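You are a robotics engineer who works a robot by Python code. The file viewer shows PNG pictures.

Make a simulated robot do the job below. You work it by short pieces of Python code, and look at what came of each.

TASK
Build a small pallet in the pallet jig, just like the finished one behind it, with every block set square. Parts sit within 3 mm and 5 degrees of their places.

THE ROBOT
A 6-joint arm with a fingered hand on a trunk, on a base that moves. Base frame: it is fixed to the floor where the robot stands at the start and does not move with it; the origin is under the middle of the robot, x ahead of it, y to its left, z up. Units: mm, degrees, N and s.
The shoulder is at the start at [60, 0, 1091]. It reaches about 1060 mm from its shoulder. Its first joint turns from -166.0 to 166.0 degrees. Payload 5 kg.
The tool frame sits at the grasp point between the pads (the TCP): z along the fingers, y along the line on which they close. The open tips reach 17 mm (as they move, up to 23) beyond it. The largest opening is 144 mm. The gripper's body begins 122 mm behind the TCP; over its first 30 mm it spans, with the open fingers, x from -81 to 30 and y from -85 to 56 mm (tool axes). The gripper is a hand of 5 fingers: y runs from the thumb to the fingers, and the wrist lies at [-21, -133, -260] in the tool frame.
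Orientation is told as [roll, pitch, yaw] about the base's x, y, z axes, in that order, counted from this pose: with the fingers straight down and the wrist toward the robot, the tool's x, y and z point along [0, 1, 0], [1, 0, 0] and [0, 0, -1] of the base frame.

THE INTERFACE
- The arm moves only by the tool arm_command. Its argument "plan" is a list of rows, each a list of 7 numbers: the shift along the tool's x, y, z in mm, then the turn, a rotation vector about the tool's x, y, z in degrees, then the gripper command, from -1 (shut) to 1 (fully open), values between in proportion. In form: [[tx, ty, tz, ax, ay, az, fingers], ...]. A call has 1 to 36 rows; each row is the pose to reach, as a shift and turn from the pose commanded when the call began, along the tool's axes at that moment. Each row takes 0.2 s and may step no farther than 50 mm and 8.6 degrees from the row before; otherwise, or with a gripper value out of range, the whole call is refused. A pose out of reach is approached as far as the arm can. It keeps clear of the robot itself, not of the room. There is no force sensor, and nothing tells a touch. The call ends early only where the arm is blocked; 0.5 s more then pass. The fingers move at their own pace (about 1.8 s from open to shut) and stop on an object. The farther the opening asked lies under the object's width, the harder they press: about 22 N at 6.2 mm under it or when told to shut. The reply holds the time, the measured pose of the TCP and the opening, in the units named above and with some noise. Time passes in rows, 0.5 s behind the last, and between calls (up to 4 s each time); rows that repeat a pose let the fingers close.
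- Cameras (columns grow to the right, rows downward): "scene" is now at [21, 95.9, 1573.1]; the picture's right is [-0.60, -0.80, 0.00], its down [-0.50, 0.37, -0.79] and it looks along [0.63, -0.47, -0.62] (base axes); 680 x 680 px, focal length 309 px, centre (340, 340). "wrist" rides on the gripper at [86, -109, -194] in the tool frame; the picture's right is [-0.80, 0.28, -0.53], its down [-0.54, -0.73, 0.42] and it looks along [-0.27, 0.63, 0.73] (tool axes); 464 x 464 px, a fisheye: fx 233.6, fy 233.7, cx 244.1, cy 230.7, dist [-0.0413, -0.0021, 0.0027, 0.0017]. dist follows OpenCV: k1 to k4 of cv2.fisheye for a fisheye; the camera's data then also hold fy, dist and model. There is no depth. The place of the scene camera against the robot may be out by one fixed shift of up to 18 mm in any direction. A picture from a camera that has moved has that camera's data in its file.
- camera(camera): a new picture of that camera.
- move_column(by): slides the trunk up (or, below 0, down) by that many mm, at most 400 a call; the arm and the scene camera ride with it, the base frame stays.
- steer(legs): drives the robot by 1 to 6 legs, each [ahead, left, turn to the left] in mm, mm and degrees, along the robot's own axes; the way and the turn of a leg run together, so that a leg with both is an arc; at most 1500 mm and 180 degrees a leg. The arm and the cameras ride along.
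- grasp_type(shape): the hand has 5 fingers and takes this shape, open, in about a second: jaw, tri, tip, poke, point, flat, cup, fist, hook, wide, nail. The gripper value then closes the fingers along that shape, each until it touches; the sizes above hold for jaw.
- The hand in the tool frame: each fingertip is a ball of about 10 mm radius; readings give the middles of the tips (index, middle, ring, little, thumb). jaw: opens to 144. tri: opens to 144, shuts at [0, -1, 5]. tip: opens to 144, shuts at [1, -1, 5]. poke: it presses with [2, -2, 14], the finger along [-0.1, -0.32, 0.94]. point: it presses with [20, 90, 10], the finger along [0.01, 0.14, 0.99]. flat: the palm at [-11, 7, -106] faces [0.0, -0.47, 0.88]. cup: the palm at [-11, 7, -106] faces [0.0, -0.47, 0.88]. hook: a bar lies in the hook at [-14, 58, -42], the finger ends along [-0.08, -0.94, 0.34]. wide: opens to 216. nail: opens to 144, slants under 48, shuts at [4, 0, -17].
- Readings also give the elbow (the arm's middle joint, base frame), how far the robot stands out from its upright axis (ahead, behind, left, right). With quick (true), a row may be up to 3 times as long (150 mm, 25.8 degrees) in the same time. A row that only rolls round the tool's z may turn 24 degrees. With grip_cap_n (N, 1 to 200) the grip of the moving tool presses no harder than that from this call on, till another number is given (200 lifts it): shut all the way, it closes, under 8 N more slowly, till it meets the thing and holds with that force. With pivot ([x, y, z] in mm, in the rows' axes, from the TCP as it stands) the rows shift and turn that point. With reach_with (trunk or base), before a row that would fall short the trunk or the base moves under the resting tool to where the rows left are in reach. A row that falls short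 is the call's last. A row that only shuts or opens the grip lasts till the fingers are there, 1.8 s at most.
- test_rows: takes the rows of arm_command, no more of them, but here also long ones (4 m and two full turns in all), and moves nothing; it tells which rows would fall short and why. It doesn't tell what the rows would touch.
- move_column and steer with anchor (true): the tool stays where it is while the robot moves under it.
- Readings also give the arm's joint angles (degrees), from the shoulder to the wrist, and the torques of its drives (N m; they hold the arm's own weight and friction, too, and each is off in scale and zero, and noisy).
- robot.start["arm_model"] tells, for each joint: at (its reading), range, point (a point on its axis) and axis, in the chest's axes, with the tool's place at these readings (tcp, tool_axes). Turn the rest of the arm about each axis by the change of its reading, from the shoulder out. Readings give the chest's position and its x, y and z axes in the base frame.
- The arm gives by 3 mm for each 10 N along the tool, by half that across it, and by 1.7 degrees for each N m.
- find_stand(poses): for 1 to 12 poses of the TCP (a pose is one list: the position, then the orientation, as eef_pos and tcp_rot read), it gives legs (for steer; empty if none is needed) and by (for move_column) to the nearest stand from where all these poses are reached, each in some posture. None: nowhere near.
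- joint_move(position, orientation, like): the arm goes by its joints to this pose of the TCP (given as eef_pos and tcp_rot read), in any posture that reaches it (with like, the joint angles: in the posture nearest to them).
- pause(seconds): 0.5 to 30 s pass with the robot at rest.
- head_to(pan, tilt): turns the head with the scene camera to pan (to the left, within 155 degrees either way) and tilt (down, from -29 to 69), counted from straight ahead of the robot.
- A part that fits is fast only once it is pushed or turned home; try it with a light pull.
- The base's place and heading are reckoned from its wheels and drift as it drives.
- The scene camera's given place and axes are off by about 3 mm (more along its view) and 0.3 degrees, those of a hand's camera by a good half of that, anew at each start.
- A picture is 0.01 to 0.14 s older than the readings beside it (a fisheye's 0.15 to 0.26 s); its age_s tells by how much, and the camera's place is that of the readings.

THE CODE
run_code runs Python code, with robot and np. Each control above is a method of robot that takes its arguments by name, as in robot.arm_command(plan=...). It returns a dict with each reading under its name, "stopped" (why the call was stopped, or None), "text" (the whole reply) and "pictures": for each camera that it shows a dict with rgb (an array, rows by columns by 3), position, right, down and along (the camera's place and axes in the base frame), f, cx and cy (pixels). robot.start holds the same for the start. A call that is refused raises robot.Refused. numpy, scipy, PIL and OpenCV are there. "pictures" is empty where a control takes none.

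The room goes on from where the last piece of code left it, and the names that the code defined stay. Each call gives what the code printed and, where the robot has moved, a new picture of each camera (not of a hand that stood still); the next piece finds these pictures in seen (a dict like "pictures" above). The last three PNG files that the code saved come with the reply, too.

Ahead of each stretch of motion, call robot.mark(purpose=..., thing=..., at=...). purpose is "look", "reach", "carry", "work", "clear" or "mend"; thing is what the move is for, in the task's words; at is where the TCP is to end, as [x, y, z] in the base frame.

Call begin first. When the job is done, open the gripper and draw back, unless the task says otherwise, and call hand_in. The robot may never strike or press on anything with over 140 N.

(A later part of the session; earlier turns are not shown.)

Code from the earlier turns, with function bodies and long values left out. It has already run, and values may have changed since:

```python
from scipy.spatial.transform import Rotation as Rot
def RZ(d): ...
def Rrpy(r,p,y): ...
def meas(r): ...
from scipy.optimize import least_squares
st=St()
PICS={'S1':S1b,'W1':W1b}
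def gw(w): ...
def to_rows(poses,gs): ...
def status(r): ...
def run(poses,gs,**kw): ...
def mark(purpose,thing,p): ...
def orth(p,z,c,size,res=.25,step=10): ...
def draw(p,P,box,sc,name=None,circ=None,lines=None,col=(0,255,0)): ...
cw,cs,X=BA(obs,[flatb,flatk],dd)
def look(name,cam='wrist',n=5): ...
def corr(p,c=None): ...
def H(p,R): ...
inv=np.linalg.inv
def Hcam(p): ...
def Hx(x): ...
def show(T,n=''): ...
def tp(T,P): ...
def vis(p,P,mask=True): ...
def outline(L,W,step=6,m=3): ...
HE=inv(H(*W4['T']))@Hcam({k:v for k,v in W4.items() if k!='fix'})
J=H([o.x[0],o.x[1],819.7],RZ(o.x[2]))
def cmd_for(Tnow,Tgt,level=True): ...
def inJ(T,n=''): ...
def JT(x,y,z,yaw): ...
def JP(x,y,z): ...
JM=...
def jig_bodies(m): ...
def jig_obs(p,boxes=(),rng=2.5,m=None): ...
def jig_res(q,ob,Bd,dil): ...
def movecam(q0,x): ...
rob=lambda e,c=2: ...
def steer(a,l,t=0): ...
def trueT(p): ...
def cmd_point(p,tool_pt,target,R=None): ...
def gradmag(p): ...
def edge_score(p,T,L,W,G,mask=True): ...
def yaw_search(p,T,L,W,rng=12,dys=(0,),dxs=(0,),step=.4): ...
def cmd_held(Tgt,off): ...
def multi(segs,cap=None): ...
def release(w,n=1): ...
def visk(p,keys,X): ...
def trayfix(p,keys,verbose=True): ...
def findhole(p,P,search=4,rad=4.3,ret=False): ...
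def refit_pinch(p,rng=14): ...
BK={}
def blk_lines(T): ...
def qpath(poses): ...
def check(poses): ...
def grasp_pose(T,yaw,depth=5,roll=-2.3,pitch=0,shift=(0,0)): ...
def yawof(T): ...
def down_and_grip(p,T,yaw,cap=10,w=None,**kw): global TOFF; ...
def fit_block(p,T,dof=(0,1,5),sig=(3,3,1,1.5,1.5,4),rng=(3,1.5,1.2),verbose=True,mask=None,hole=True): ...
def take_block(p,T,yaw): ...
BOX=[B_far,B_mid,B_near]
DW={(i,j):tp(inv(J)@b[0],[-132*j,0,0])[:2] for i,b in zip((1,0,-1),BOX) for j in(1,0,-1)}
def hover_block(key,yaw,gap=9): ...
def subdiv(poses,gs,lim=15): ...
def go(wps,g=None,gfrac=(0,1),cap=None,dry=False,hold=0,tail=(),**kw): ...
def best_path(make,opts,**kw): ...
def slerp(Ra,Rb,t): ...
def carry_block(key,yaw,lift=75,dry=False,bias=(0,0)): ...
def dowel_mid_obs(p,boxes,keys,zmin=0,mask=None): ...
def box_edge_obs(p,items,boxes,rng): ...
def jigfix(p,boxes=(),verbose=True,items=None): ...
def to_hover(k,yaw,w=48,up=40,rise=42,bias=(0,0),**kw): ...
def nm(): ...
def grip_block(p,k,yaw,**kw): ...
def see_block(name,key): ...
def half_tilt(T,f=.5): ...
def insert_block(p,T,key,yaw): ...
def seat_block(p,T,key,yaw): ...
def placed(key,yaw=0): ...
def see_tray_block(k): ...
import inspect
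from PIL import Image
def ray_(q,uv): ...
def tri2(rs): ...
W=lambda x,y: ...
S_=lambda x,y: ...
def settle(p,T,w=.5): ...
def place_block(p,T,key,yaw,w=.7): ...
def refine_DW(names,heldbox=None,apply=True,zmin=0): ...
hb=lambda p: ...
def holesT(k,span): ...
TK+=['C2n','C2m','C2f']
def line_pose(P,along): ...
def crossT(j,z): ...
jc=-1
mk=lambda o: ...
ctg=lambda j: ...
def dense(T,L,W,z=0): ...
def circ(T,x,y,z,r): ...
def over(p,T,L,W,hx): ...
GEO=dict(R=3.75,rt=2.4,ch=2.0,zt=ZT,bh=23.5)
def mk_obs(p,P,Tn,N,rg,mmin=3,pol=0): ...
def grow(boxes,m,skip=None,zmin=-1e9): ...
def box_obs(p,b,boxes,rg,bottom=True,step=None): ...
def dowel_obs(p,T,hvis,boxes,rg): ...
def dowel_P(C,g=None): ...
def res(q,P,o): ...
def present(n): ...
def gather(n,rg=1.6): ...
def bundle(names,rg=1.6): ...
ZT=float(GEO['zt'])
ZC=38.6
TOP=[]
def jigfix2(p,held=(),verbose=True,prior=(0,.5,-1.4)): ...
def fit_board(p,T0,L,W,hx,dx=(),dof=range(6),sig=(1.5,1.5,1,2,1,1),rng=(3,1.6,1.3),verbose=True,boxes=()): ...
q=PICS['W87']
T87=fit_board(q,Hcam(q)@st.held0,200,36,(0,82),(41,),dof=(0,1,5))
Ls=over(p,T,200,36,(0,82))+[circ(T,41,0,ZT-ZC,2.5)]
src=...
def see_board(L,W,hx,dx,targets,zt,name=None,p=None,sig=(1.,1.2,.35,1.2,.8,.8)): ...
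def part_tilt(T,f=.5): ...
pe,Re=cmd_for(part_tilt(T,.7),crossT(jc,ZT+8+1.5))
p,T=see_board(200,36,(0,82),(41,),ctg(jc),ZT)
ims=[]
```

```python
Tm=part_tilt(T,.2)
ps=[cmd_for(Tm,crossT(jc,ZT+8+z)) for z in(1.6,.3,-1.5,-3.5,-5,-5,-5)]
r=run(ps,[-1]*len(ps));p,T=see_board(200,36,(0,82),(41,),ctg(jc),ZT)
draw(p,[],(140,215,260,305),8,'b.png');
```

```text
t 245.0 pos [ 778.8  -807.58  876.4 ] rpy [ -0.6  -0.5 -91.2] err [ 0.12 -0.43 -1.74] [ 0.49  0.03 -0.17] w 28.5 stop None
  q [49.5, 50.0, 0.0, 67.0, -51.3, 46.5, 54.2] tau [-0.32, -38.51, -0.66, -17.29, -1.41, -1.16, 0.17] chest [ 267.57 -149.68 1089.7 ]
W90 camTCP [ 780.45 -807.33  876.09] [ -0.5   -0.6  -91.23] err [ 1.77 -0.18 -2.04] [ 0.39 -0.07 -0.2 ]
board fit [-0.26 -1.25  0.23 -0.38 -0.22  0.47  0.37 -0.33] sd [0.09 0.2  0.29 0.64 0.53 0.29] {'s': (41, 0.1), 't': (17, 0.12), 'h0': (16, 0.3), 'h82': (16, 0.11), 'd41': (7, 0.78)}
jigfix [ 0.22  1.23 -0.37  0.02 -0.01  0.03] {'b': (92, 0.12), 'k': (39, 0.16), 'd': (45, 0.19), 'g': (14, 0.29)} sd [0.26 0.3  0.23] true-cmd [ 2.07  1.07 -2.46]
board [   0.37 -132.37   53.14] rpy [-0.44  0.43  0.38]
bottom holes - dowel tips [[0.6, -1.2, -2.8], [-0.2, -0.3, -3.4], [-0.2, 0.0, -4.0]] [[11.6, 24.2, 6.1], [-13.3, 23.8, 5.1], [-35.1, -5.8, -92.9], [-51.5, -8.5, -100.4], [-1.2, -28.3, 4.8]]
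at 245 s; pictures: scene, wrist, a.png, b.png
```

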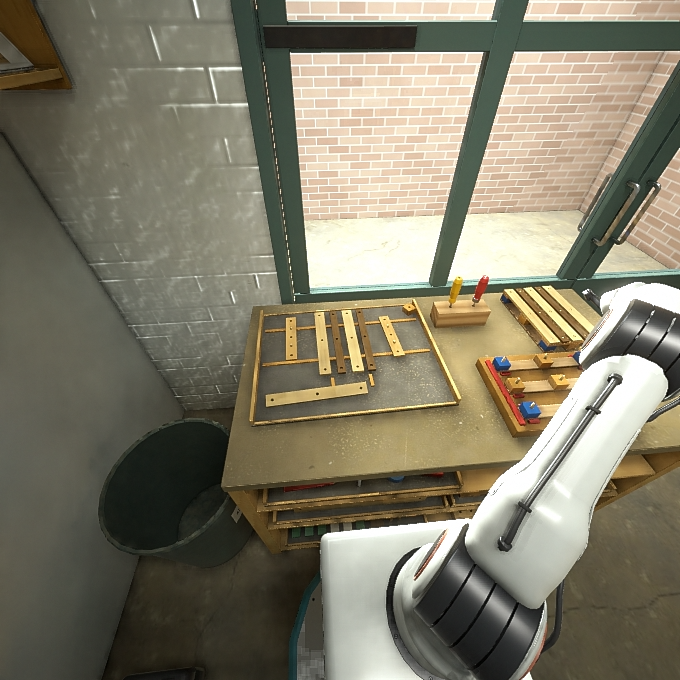

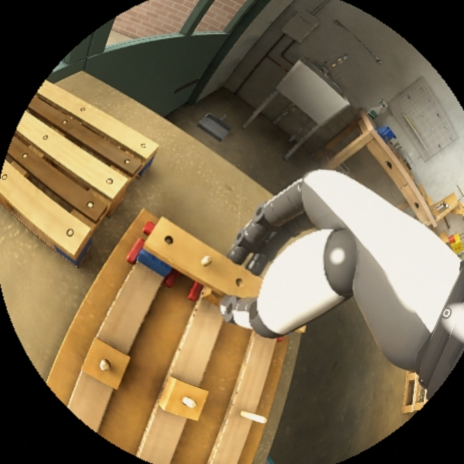

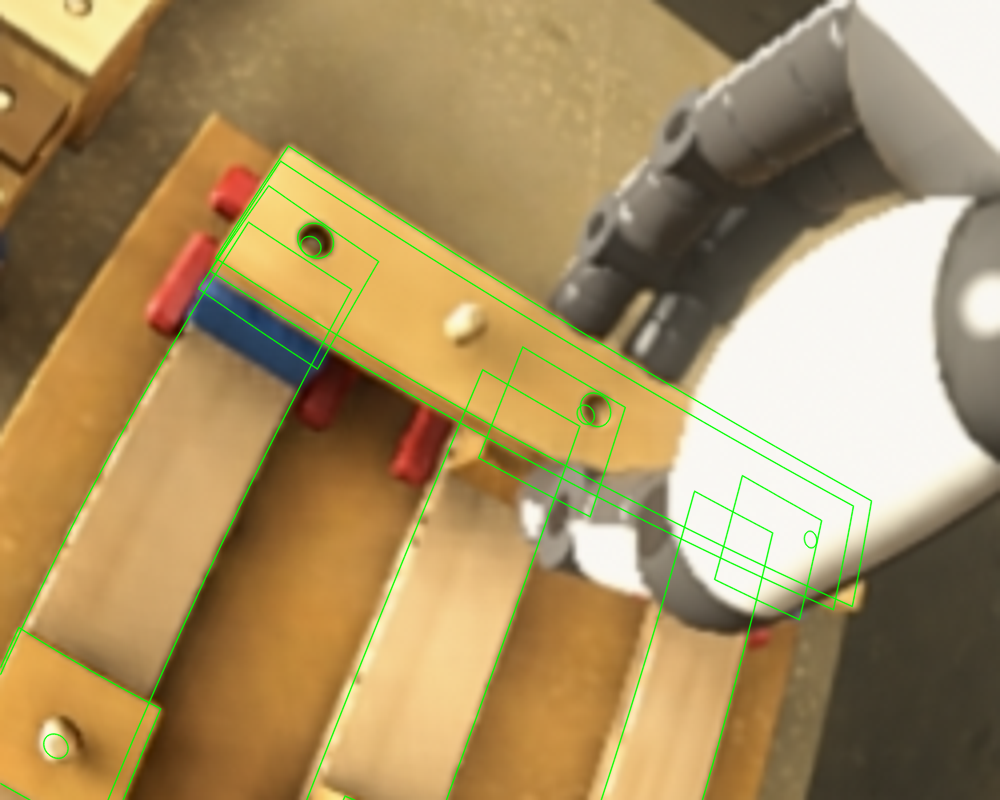

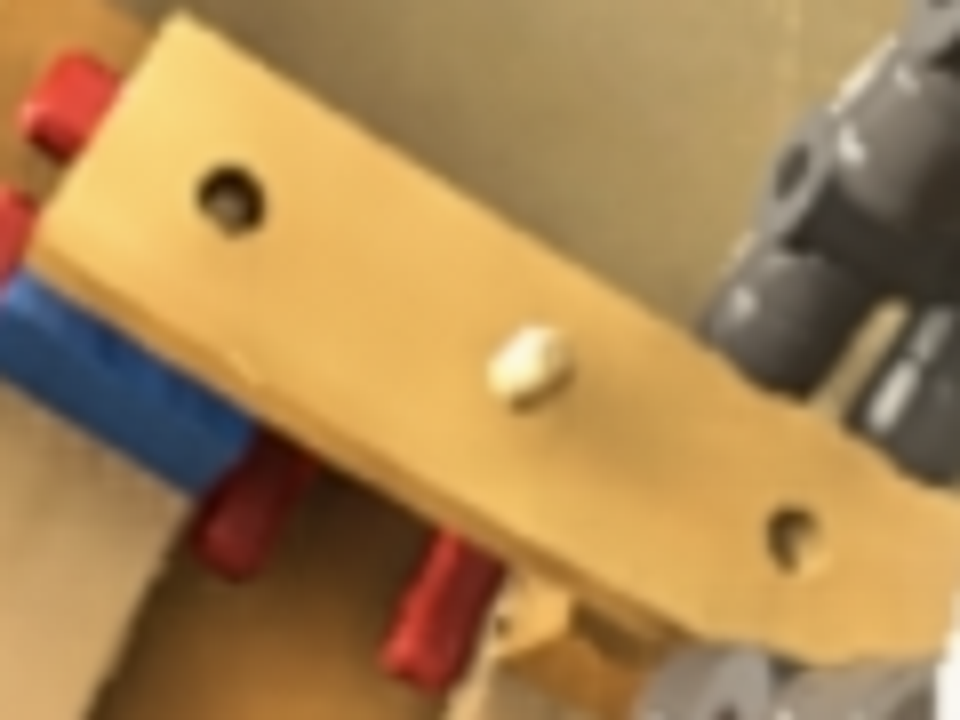

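```python
p0,R0=st.p.copy(),st.R.copy()
ps=[(p0+[-.3,.3,-z],R0) for z in(2,4,5.5,5.5,5.5)]
r=run(ps,[-1]*len(ps));p,T=see_board(200,36,(0,),(41,),ctg(jc),ZT)
draw(p,[],(140,215,320,345),6,'b.png');
```

```text
t 246.1 pos [ 779.56 -807.66  870.5 ] rpy [ -0.6  -0.5 -91.2] err [ 1.18 -0.81 -2.14] [ -0.87   0.09 -91.2 ] w 28.5 stop None
  q [49.5, 50.4, 0.0, 67.1, -51.5, 46.1, 54.8] tau [-0.52, -39.45, -0.28, -17.14, -1.29, -1.19, 0.16] chest [ 267.57 -149.68 1089.7 ]
W91 camTCP [ 780.79 -807.08  871.58] [ 0.39 -0.02 -0.14] err [ 2.42 -0.23 -1.05] [ 0.39 -0.02 -0.14]
board fit [-0.17 -1.2   0.04 -0.88 -0.01 -0.03  0.37  0.19] sd [0.12 0.2  0.3  0.69 0.55 0.3 ] {'s': (41, 0.11), 't': (18, 0.19), 'h0': (12, 0.18), 'd41': (9, 1.03)}
jigfix [ 0.59  0.91 -1.03  0.03 -0.01  0.05] {'b': (91, 0.18), 'k': (38, 0.14), 'd': (71, 0.24), 'g': (12, 0.43)} sd [0.24 0.29 0.2 ] true-cmd [ 3.11  0.71 -2.15]
board [   1.2  -132.36   47.76] rpy [-0.94  0.69 -0.05]
bottom holes - dowel tips [[1.4, -0.7, -7.8], [0.6, -0.3, -8.8], [0.6, -0.6, -9.8]] [[11.6, 24.2, 6.1], [-13.3, 23.8, 5.1], [-35.1, -5.8, -92.9], [-51.5, -8.5, -100.4], [-1.2, -28.3, 4.8]]
at 246 s; pictures: scene, wrist, a.png, b.png
```

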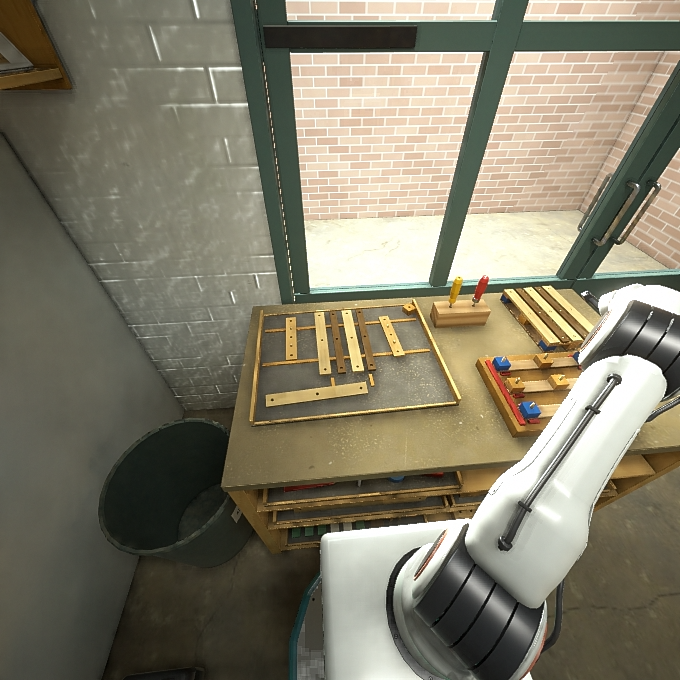

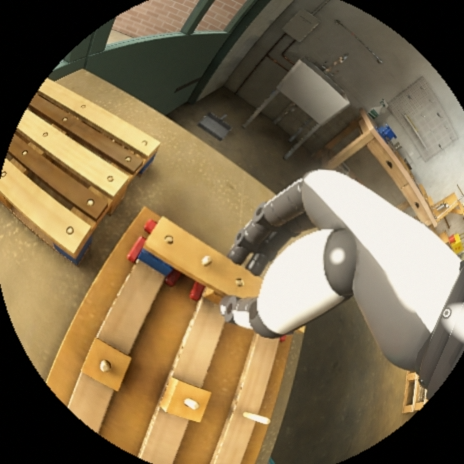

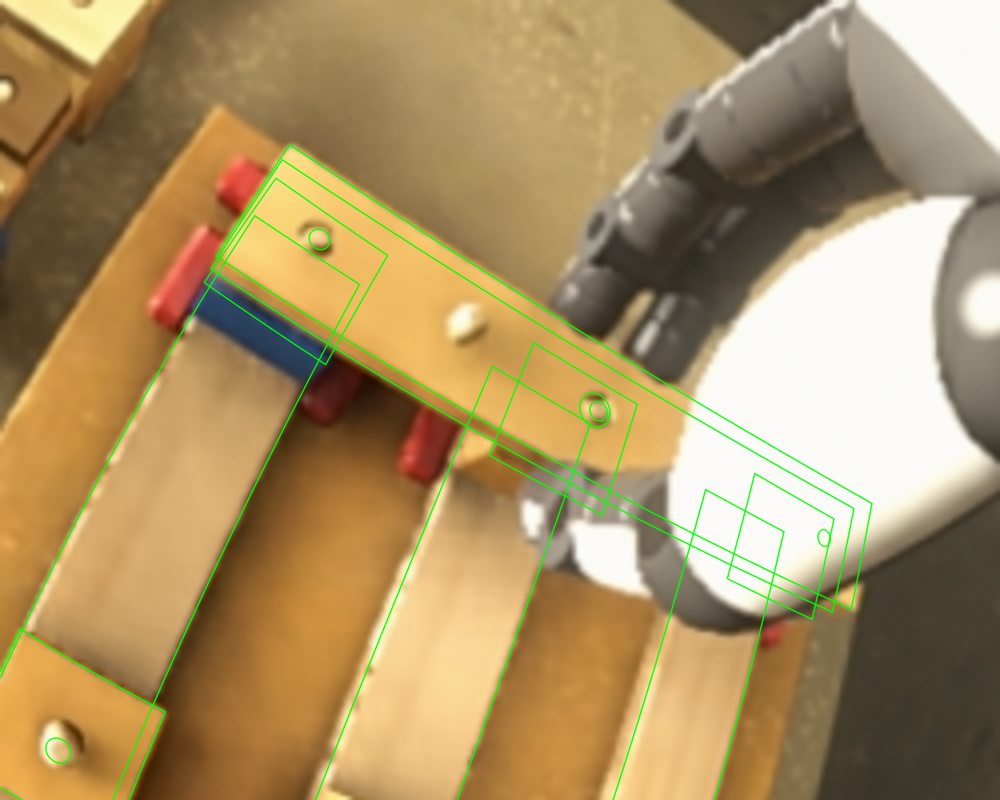

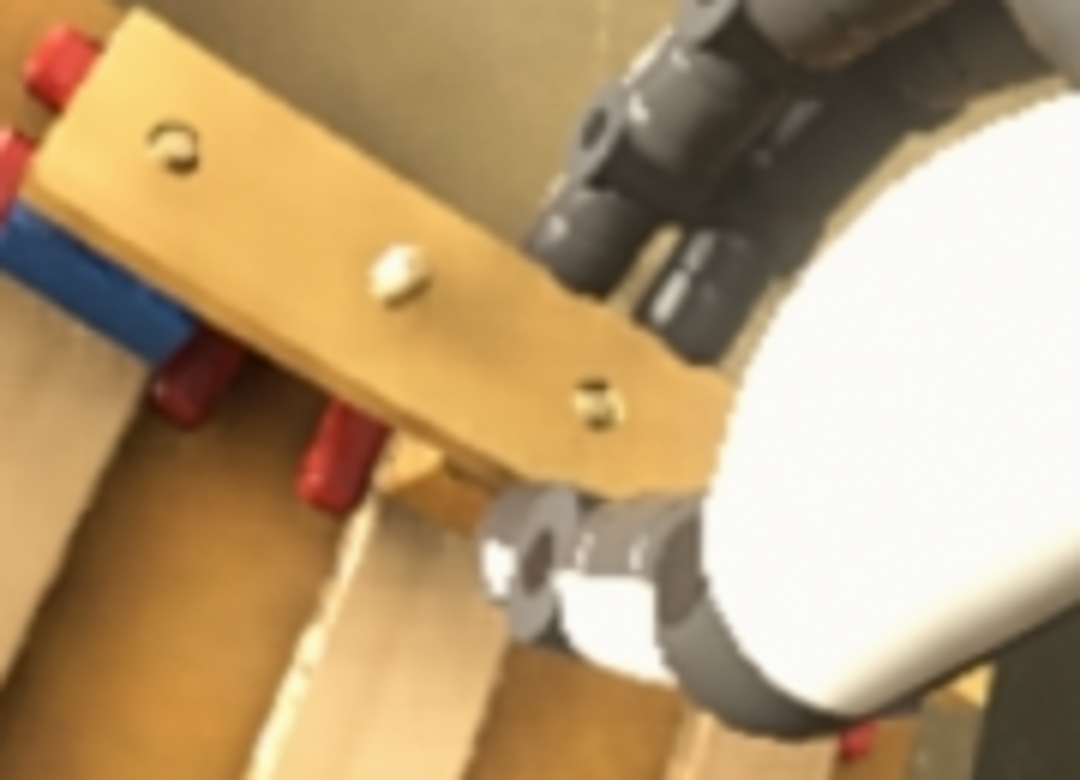

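```python
import types,dis
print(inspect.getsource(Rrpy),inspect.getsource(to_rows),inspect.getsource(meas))
R0=np.array([[0,1.,0],[1,0,0],[0,0,-1]]);status(st.r)
G_=globals();use={}
def names_(co):
    s={i.argval for i in dis.get_instructions(co) if i.opname=='LOAD_GLOBAL'}
    for c in co.co_consts:
        if isinstance(c,types.CodeType):s|=names_(c)
    return s
for n,f in list(G_.items()):
    if isinstance(f,types.FunctionType) and f.__globals__ is G_:
        for m in names_(f.__code__):
            if m in G_ and not callable(G_[m]) and not isinstance(G_[m],types.ModuleType):use.setdefault(m,[]).append(n)
print({k:v[:4] for k,v in use.items()})
```

```text
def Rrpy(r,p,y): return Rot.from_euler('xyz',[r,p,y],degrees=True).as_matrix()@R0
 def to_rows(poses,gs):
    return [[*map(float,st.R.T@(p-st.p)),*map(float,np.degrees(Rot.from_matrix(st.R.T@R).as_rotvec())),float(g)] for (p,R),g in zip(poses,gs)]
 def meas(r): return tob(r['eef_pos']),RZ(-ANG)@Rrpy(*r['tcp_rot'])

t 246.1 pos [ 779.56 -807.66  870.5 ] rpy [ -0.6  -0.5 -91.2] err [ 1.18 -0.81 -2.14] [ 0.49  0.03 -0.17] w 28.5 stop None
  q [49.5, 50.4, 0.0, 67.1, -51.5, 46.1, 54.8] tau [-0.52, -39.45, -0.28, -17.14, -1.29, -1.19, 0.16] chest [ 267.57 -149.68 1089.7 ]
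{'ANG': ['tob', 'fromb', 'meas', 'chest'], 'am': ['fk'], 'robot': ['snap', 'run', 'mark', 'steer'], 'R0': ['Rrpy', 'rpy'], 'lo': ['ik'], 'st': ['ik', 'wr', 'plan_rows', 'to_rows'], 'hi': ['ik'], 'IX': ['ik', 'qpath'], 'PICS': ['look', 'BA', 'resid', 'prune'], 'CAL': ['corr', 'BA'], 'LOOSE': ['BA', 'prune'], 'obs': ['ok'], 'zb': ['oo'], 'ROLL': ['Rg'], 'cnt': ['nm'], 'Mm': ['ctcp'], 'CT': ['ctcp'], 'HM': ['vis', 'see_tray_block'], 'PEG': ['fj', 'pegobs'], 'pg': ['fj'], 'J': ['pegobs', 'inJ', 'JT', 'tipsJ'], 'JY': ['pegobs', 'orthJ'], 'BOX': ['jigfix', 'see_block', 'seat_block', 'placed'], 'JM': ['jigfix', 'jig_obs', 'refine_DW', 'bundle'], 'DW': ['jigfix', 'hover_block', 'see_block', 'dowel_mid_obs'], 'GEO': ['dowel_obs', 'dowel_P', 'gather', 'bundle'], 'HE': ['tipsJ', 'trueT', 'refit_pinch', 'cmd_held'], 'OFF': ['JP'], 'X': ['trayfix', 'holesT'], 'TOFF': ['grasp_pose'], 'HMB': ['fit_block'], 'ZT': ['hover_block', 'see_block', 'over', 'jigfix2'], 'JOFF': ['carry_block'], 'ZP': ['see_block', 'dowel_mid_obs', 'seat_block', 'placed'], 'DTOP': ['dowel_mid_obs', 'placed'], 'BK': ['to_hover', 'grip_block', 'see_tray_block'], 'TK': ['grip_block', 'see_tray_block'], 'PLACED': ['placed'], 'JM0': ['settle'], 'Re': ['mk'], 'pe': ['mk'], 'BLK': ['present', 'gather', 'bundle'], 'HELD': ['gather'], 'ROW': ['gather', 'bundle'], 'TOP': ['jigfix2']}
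at 246 s; pictures: none, as the robot has not moved
```

```python
pa,Ra=st.p.copy(),st.R.copy()
ps=[(pa+[-.7,.3,-z],Ra) for z in(3.5,7,9.5,10.5,10.5,10.5)]
r=run(ps,[-1]*len(ps));p,T=see_board(200,36,(),(41,),ctg(jc),ZT)
draw(p,[],(140,215,320,345),6,'b.png');
```

```text
t 247.4 pos [ 780.08 -808.02  861.4 ] rpy [ -0.6  -0.6 -91.2] err [ 2.41 -1.48 -0.74] [ 0.39  0.03 -0.17] w 28.5 stop None
  q [49.5, 51.2, 0.0, 67.1, -51.9, 45.3, 55.8] tau [-0.03, -36.77, 0.05, -15.85, -1.18, -1.05, 0.05] chest [ 267.51 -149.49 1089.8 ]
W92 camTCP [ 779.5  -807.34  863.06] [ -0.49  -0.64 -91.24] err [ 1.82 -0.79  0.92] [ 0.35 -0.09 -0.2 ]
board fit [-0.15 -1.4   0.07 -1.09 -0.29  0.17  0.39  0.  ] sd [0.14 0.28 0.34 0.72 0.56 0.32] {'s': (40, 0.17), 't': (17, 0.17), 'd41': (9, 0.86)}
jigfix [ 1.33  0.54 -2.1   0.03  0.02  0.06] {'b': (88, 0.13), 'k': (37, 0.22), 'd': (69, 0.24), 'g': (12, 0.23)} sd [0.23 0.28 0.19] true-cmd [ 3.2  -0.26 -1.2 ]
board [   0.62 -133.24   38.24] rpy [-1.2   0.37  0.1 ]
bottom holes - dowel tips [[0.9, -1.8, -17.8], [0.1, -1.3, -18.3], [0.0, -1.3, -18.8]] [[11.6, 24.2, 6.1], [-13.3, 23.8, 5.1], [-35.1, -5.8, -92.9], [-51.5, -8.5, -100.4], [-1.2, -28.3, 4.8]]
at 247 s; pictures: scene, wrist, a.png, b.png
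```

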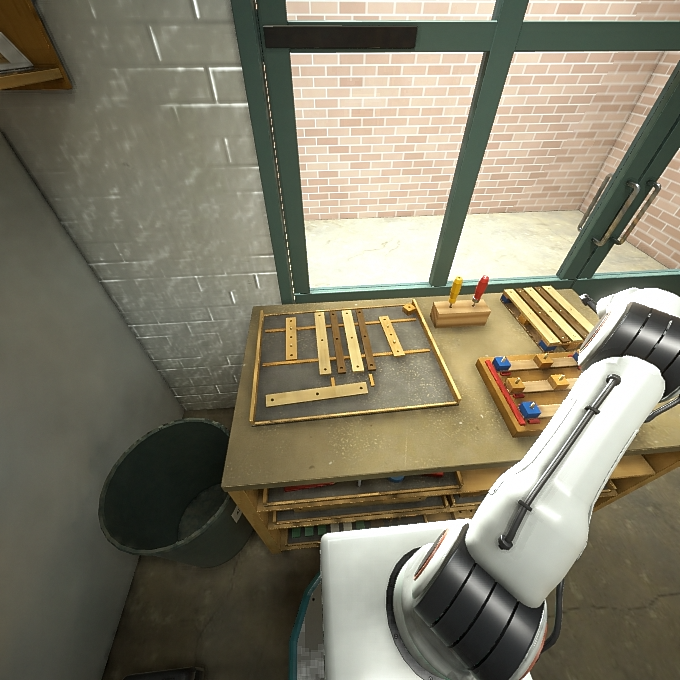

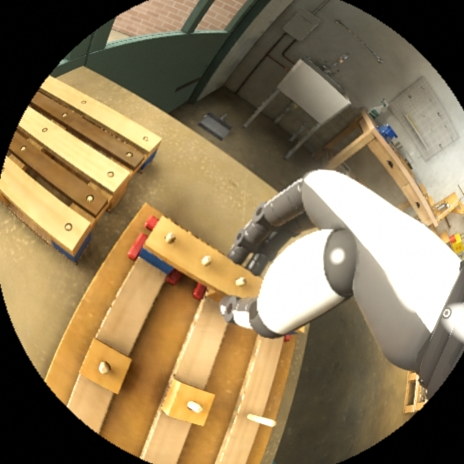

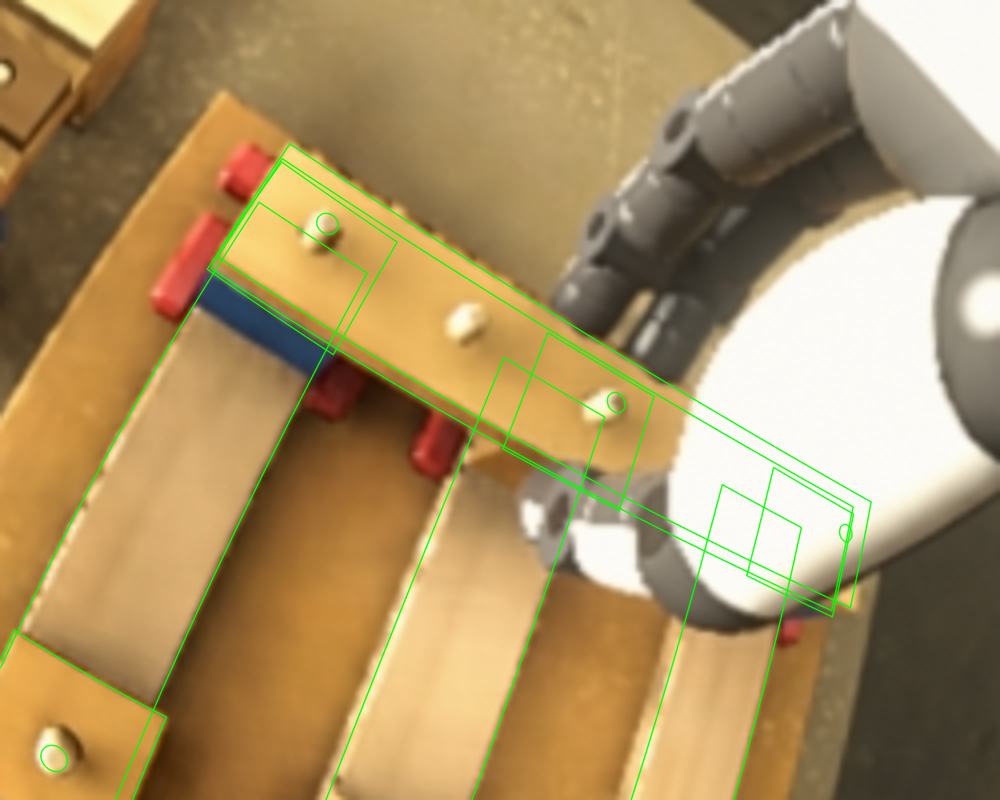

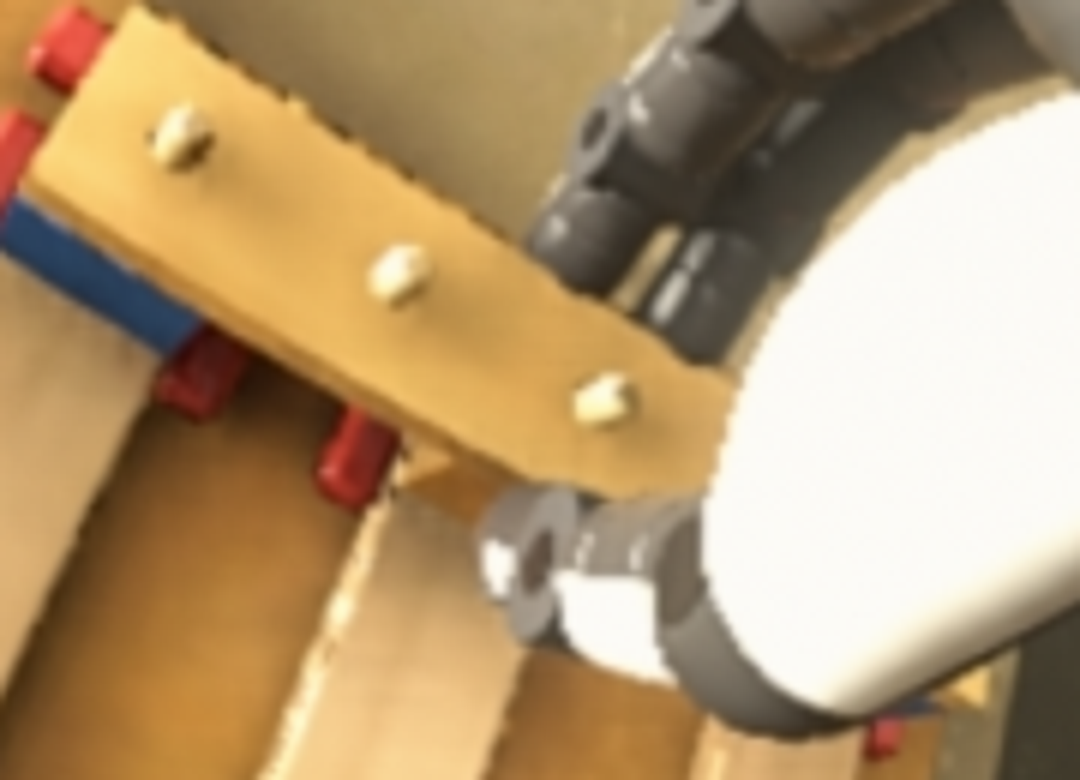

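```python
TOP.append((crossT(-1,ZC),200,36,8));release(48)
BK['C2']=holesT('C2',82);y=yawof(BK['C2']);TOFF=np.array([5.,0,1.])
pe,Re=grasp_pose(BK['C2'],y-90,depth=2.5,roll=-1.);mark('reach','cross board',pe);ph=pe+[0,0,30]
mk=lambda o:[(st.p+[0,0,42],st.R),(np.array([o[1],-640,915.]),st.R),(np.array([o[0],-380,912.]),slerp(st.R,Re,.6)),(ph+[-25,-15,22],Re),(ph,Re)]
w=best_path(mk,[(a,b) for a in(880,920) for b in(800,830)],blend=1.2)
r=go(w,blend=1.2,hold=2,g=gw(46));p=look(nm());trayfix(p,TK+['p5'])
Image.fromarray(orth(p,805,(1070,-200),(360,260),.35)).save('a.png')
```

```text
t 249.1 pos [ 779.39 -809.18  859.8 ] rpy [ -0.6  -0.5 -91.2] err [ 1.71 -2.63 -2.34] [ 0.49  0.03 -0.17] w 48.5 stop None
  q [49.5, 51.2, 0.0, 67.2, -52.0, 45.2, 55.9] tau [0.18, -39.05, -0.51, -17.2, -1.34, -1.04, 0.12] chest [ 267.57 -149.68 1089.8 ]
rows 21 ik 0.0 maxstep [4. 5. 7. 2. 3. 5.] min|J5| 45.0 end [ -4.  57.  61. -65.  80.  84.]
t 254.4 pos [1058.43 -248.44  837.  ] rpy [ -0.1  -1.1 -86. ] err [ 2.01 -2.49  0.49] [-0.11  0.09 -0.2 ] w 47.2 stop None
  q [-3.7, 57.2, 0.0, 60.1, -64.6, 80.9, 83.8] tau [0.66, -38.84, 0.2, -14.6, -2.25, -0.32, 0.1] chest [ 268.66 -149.14 1091.2 ]
W93 camTCP [1059.39 -247.13  837.89] [ -0.23  -1.17 -85.99] err [ 2.97 -1.17  1.38] [-0.19  0.22 -0.19]
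fix [ 2.36  1.85 -1.48  0.01 -0.09  0.02] res px [0.31 0.06 0.15 0.02 0.41 0.68 0.06]
['D3r', 'D2n', 'K1m', 'D2m', 'D2f', 'C2f', 'p5'] true-cmd [ 5.66  0.68 -0.25]
at 254 s; pictures: scene, wrist, a.png
```

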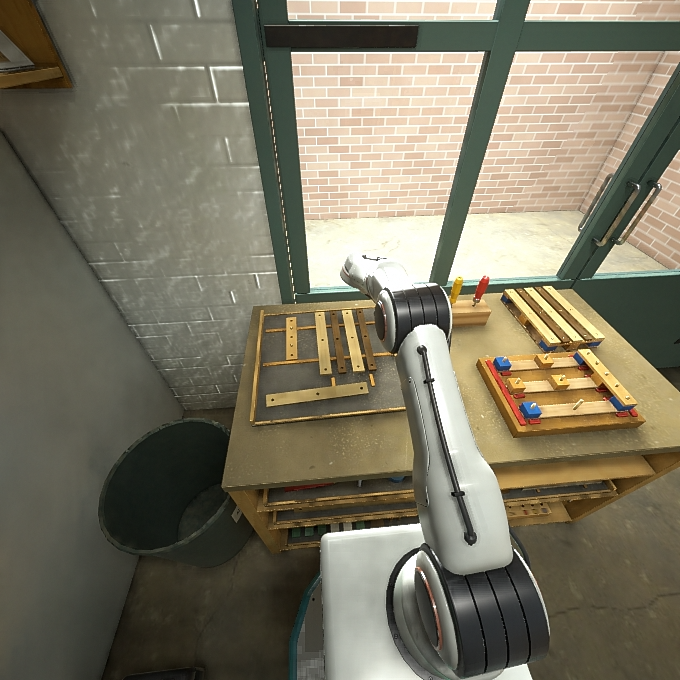

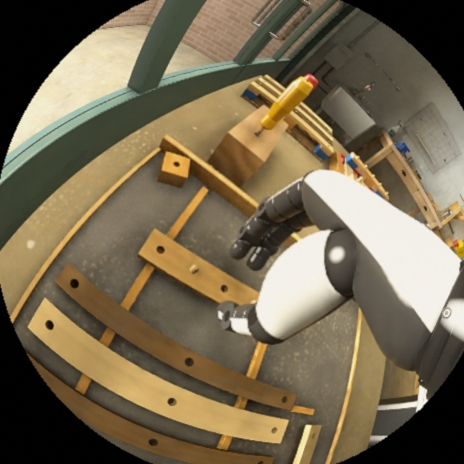

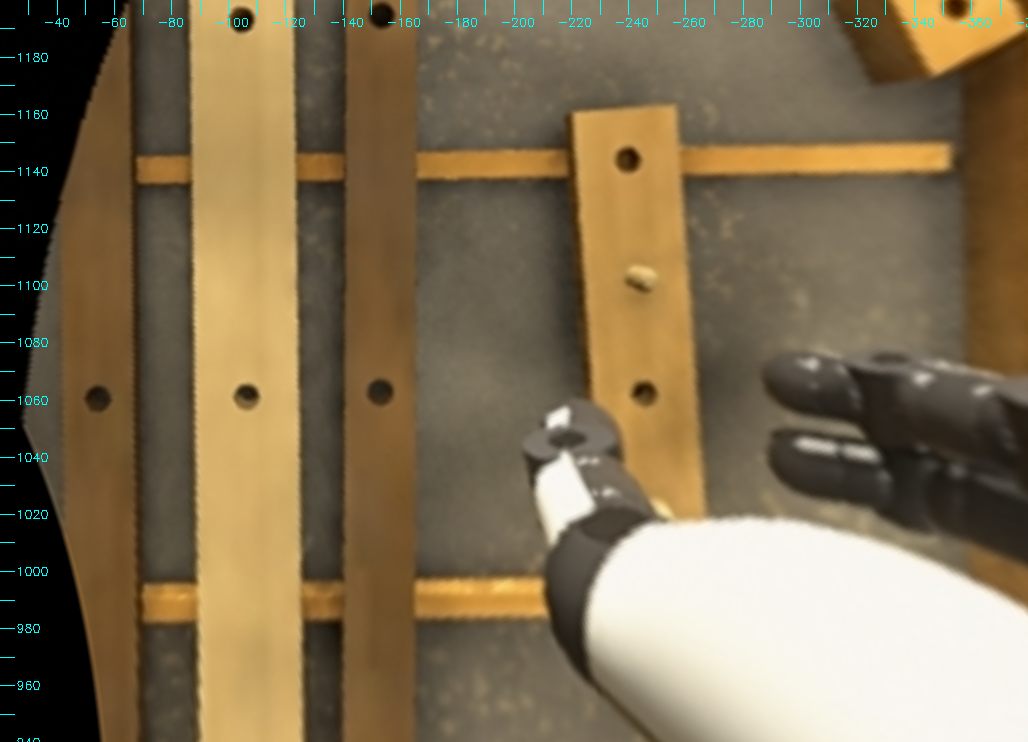

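```python
for s_,P in zip('nmf',([930,-152.5,805],[1062,-153,805],[1194.5,-153.5,805])):X['K2'+s_]=findhole(p,np.array(P),4,ret=True)[0]
print([X['K2'+s_] for s_ in'nmf']);TK+=['K2n','K2m','K2f']
for s_ in 'nmf':TK.remove('C2'+s_)
TOFF=trueT(p)[:3,3]-p['cmd'][0]+[0,-.3,2.4];pe,Re=grasp_pose(BK['C2'],y-90,depth=2.8,roll=-1.2)
r=go([(np.r_[pe[:2],pe[2]+18],Re),(pe,Re)],vmax=12,blend=.6,g=gw(43),gfrac=(0,.5),hold=1,tail=[(None,-1)],cap=14);print(r['fingertips'])
q=look(nm());trayfix(q,TK+['p5']);print(tp(trueT(q),np.array(r['fingertips'])[[0,1,4]]))
T=fit_board(q,BK['C2'],200,36,(0,82),(41,),dof=(0,1,5));st.held=inv(Hcam(q))@T;st.held0=st.held.copy();show(HE@st.held,'in tool')
draw(q,[],(140,215,320,345),6,'a.png',lines=[dense(T,200,36)]);
```

```text
[array([ 930.81, -152.69,  805.  ]), array([1062.8 , -153.01,  805.  ]), array([1194.47, -153.36,  805.  ])]
rows 7 ik 0.0 maxstep [0. 1. 1. 0. 1. 1.] min|J5| 78.0 end [ -4.  59.  61. -65.  78.  88.]
t 257.2 pos [1059.24 -247.99  806.9 ] rpy [  0.  -1. -86.] err [ 3.48 -1.68  1.83] [ 0.2   0.01 -0.2 ] w 30.2 stop None
  q [-3.7, 59.7, 0.0, 59.9, -64.3, 78.6, 86.3] tau [0.45, -36.11, 0.11, -13.89, -2.03, 0.02, -0.01] chest [ 268.53 -149.07 1091.2 ]
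[[12.6, 24.4, 5.4], [-11.6, 25.5, 5.3], [-35.3, -10.2, -86.4], [-51.1, -10.2, -95.0], [-0.5, -26.8, 4.1]]
W94 camTCP [1060.15 -247.72  806.74] [ -0.11  -1.03 -86.02] err [ 4.4  -1.41  1.68] [ 0.16  0.12 -0.22]
fix [ 1.86  2.53 -0.18  0.02 -0.01  0.04] res px [2.25 0.1  0.13 0.45 0.23 0.22 0.13 0.14]
['D3r', 'D2n', 'D2m', 'D2f', 'K2n', 'K2m', 'K2f', 'p5'] true-cmd [6.37 1.13 1.45]
[[1076.4  -268.73  801.53]
 [1052.33 -271.52  801.69]
 [1059.74 -218.56  801.94]]
board fit [ 1.2  -0.81  0.4   0.08 -0.22] sd [0.08 0.13 0.12] {'s': (41, 0.13), 't': (18, 0.19), 'h0': (16, 0.17), 'h82': (16, 0.06), 'd41': (8, 0.27)}
in tool [0.45 0.89 1.53] rpy [-178.98    0.1    -0.58]
at 257 s; pictures: scene, wrist, a.png
```

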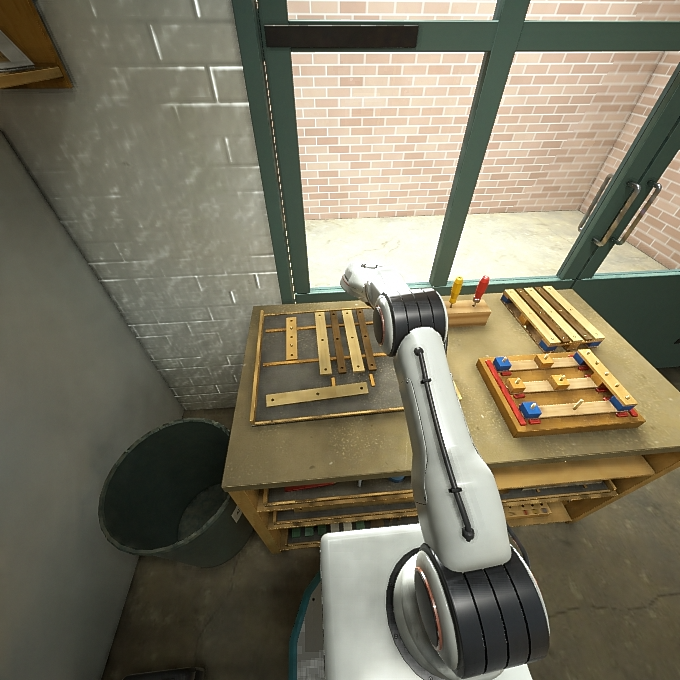

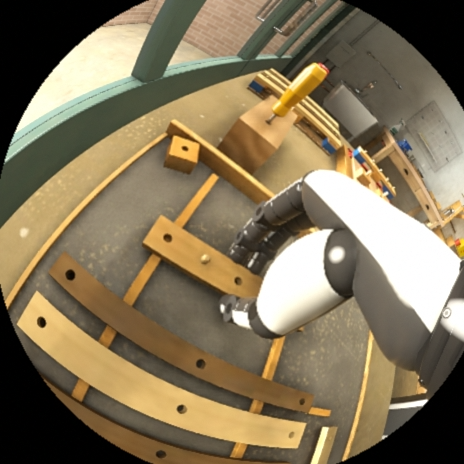

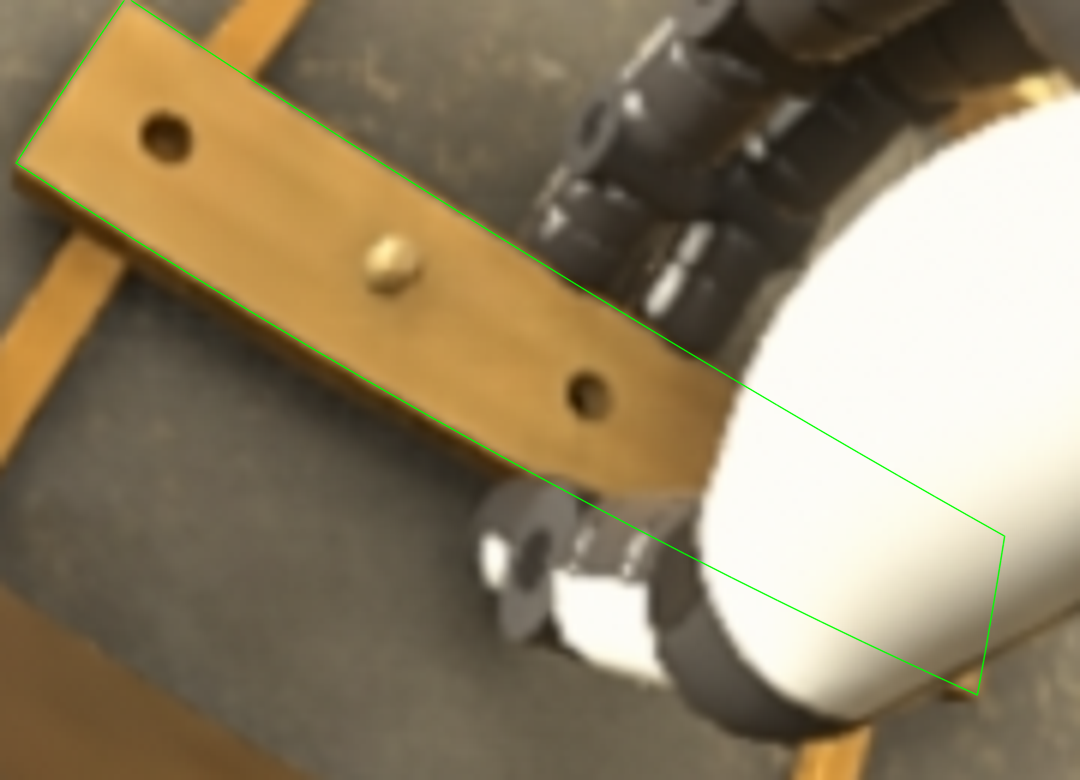

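```python
jc=1;pe,Re=cmd_held(crossT(jc,ZT+8+9),-np.array([1.5,1,-3.]))
mk=lambda o:[(st.p+[0,0,16],st.R),(st.p+[-25,-5,62],st.R),(np.array([o[0],-380,912.]),slerp(st.R,Re,.5)),(pe+[12,24,16],Re),(pe,Re)]
w=best_path(mk,[(a,0) for a in(880,920)],blend=1.2);mark('carry','cross board',pe-[0,0,28]);r=go(w,blend=1.2,hold=3)
p,T=see_board(200,36,(0,82),(41,),ctg(jc),ZT)
```

```text
rows 16 ik 0.0 maxstep [4. 6. 7. 1. 3. 1.] min|J5| 48.0 end [ 30.  24. 109. -68.  48.  90.]
t 260.6 pos [ 783.91 -541.29  891.7 ] rpy [  0.2  -0.8 -91.4] err [2.61 0.99 1.94] [ 0.21 -0.3   0.15] w 31.4 stop None
  q [29.4, 23.7, 0.0, 108.8, -67.2, 48.1, 89.4] tau [-0.78, -27.92, 0.04, -15.02, -1.71, -0.02, 0.11] chest [ 267.76 -148.26 1091.  ]
W95 camTCP [ 784.83 -540.98  891.76] [ -0.05  -0.93 -91.44] err [3.54 1.3  2.  ] [ 0.08 -0.05  0.11]
board fit [-0.42  0.04  0.04  0.14 -0.6  -0.23  0.28 -0.05] sd [0.1  0.22 0.3  0.62 0.53 0.31] {'s': (42, 0.16), 't': (18, 0.23), 'h0': (8, 0.12), 'h82': (16, 0.09), 'd41': (6, 0.46)}
jigfix [ 1.47  1.96 -0.99  0.05 -0.06 -0.08] {'b': (87, 0.37), 'k': (30, 0.24), 'd': (32, 0.14), 'g': (54, 0.21)} sd [0.36 0.25 0.49] true-cmd [5.04 3.54 0.82]
board [  3.37 134.69  69.4 ] rpy [ 0.28 -0.7  -0.27]
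bottom holes - dowel tips [[2.9, 2.8, 11.9], [3.6, 2.9, 12.9], [3.1, 2.3, 13.9]] [[11.8, 25.4, 5.4], [-13.1, 25.5, 4.1], [-36.4, -7.2, -94.2], [-52.2, -6.3, -99.3], [-0.5, -26.8, 4.1]]
at 261 s; pictures: scene, wrist, a.png
```

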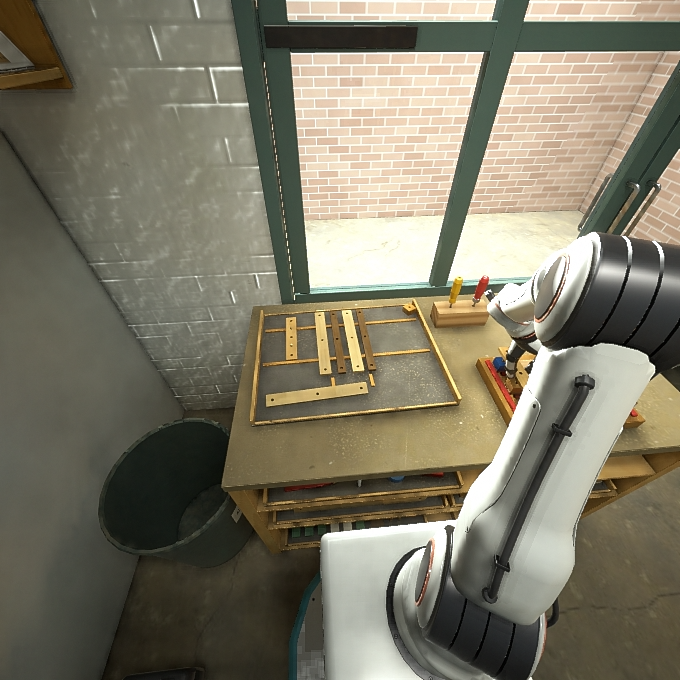

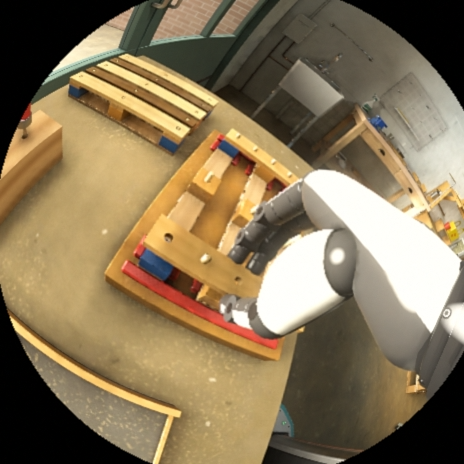

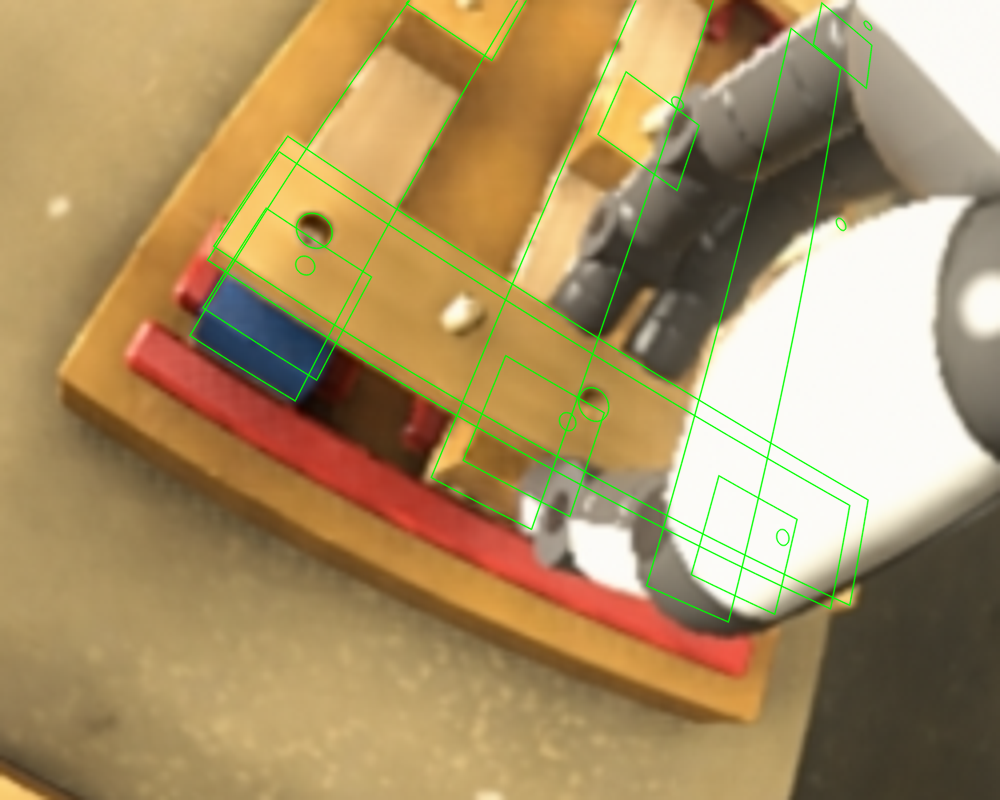

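```python
pe,Re=cmd_for(part_tilt(T,.3),crossT(jc,ZT+8+2));print(pe-st.p)
go([(pe,Re)],vmax=5,ease=False,hold=3)
p,T=see_board(200,36,(0,82),(41,),ctg(jc),ZT)
```

```text
[ -3.11  -2.6  -10.84]
rows 6 ik 0.0 maxstep [1. 1. 0. 1. 1. 1.] min|J5| 47.0 end [ 30.  25. 110. -69.  47.  92.]
t 262.7 pos [ 780.29 -546.57  880.8 ] rpy [ -0.5  -0.8 -91.4] err [ 2.1  -1.69  1.88] [ 0.27  0.19 -0.06] w 31.4 stop None
  q [30.0, 25.1, 0.0, 108.8, -68.2, 47.2, 90.5] tau [-0.63, -28.06, -0.42, -13.79, -1.62, 0.07, 0.13] chest [ 267.79 -148.36 1091.  ]
W96 camTCP [ 780.37 -544.35  880.74] [ -0.44  -0.87 -91.47] err [2.18 0.54 1.82] [ 0.2   0.14 -0.12]
board fit [-0.22 -0.22  0.07  0.02 -0.13 -0.54  0.31 -0.26] sd [0.09 0.21 0.28 0.61 0.51 0.3 ] {'s': (42, 0.15), 't': (18, 0.12), 'h0': (15, 0.24), 'h82': (16, 0.1), 'd41': (7, 0.74)}
jigfix [ 1.73 -0.36 -2.56  0.05 -0.04 -0.07] {'b': (90, 0.37), 'k': (31, 0.24), 'd': (34, 0.27), 'g': (63, 0.17)} sd [0.34 0.22 0.45] true-cmd [ 3.91  0.45 -0.87]
board [ -0.59 128.67  56.9 ] rpy [ 0.22  0.19 -0.6 ]
bottom holes - dowel tips [[-1.2, -2.7, 0.6], [-0.5, -3.1, 0.4], [-1.0, -4.2, 0.1]] [[11.8, 25.4, 5.4], [-13.1, 25.5, 4.1], [-36.4, -7.2, -94.2], [-52.2, -6.3, -99.3], [-0.5, -26.8, 4.1]]
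at 263 s; pictures: scene, wrist, a.png
```

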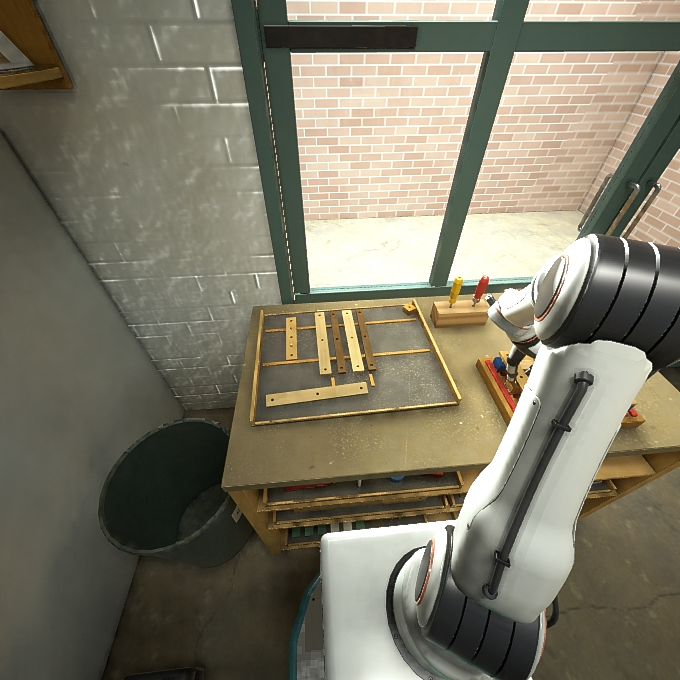

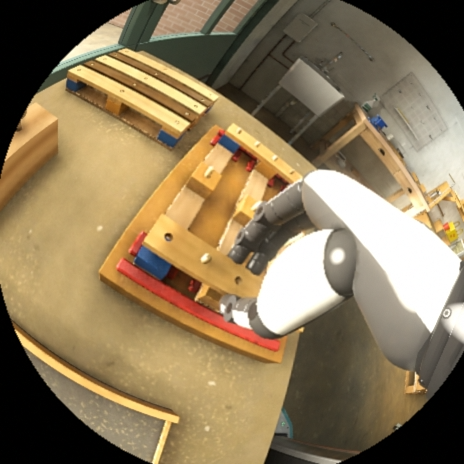

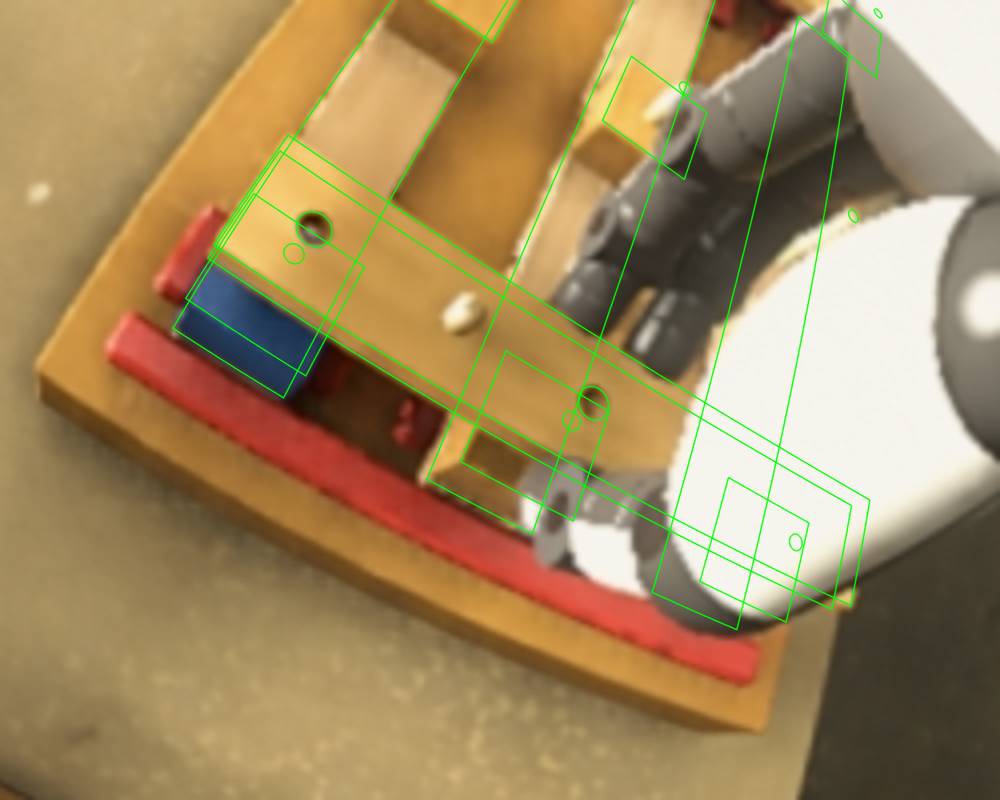

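```python
JM0=np.array([3.6,1.3]);Tm=part_tilt(settle(p,T,.6),.0)
ps=[cmd_for(Tm,crossT(jc,ZT+8+z)) for z in(1.8,1.5,0,-2,-4,-5.5,-5.5,-5.5)]
r=run(ps,[-1]*len(ps));p,T=see_board(200,36,(0,82),(41,),ctg(jc),ZT)
draw(p,[],(140,215,320,345),6,'b.png');
```

```text
t 264.4 pos [ 779.37 -543.2   872.9 ] rpy [ -0.6  -0.9 -91. ] err [ 0.06 -1.13 -0.16] [ 0.17  0.3  -0.19] w 31.1 stop None
  q [29.9, 25.5, 0.0, 109.3, -68.9, 46.4, 91.6] tau [-0.01, -27.74, -0.44, -13.55, -1.54, 0.17, 0.03] chest [ 267.79 -148.36 1091.  ]
W97 camTCP [ 782.09 -543.39  872.41] [ -0.44  -0.96 -90.88] err [ 2.78 -1.32 -0.65] [ 0.11  0.14 -0.07]
board fit [-0.33  0.24 -0.19 -0.24 -0.65 -0.4   0.29 -0.05] sd [0.1  0.21 0.3  0.63 0.53 0.3 ] {'s': (42, 0.18), 't': (18, 0.15), 'h0': (12, 0.2), 'h82': (16, 0.16), 'd41': (6, 0.7)}
jigfix [-0.1   1.67 -0.86  0.11 -0.03 -0.13] {'b': (96, 0.35), 'k': (27, 0.22), 'd': (28, 0.22), 'g': (55, 0.2)} sd [0.34 0.22 0.47] true-cmd [ 2.55  0.9  -1.77]
board [ -1.   132.4   49.89] rpy [-0.07 -0.34  0.06]
bottom holes - dowel tips [[-1.5, 0.0, -7.1], [-0.9, 0.6, -6.7], [-1.3, 0.4, -6.2]] [[11.8, 25.4, 5.4], [-13.1, 25.5, 4.1], [-36.4, -7.2, -94.2], [-52.2, -6.3, -99.3], [-0.5, -26.8, 4.1]]
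at 264 s; pictures: scene, wrist, a.png, b.png
```

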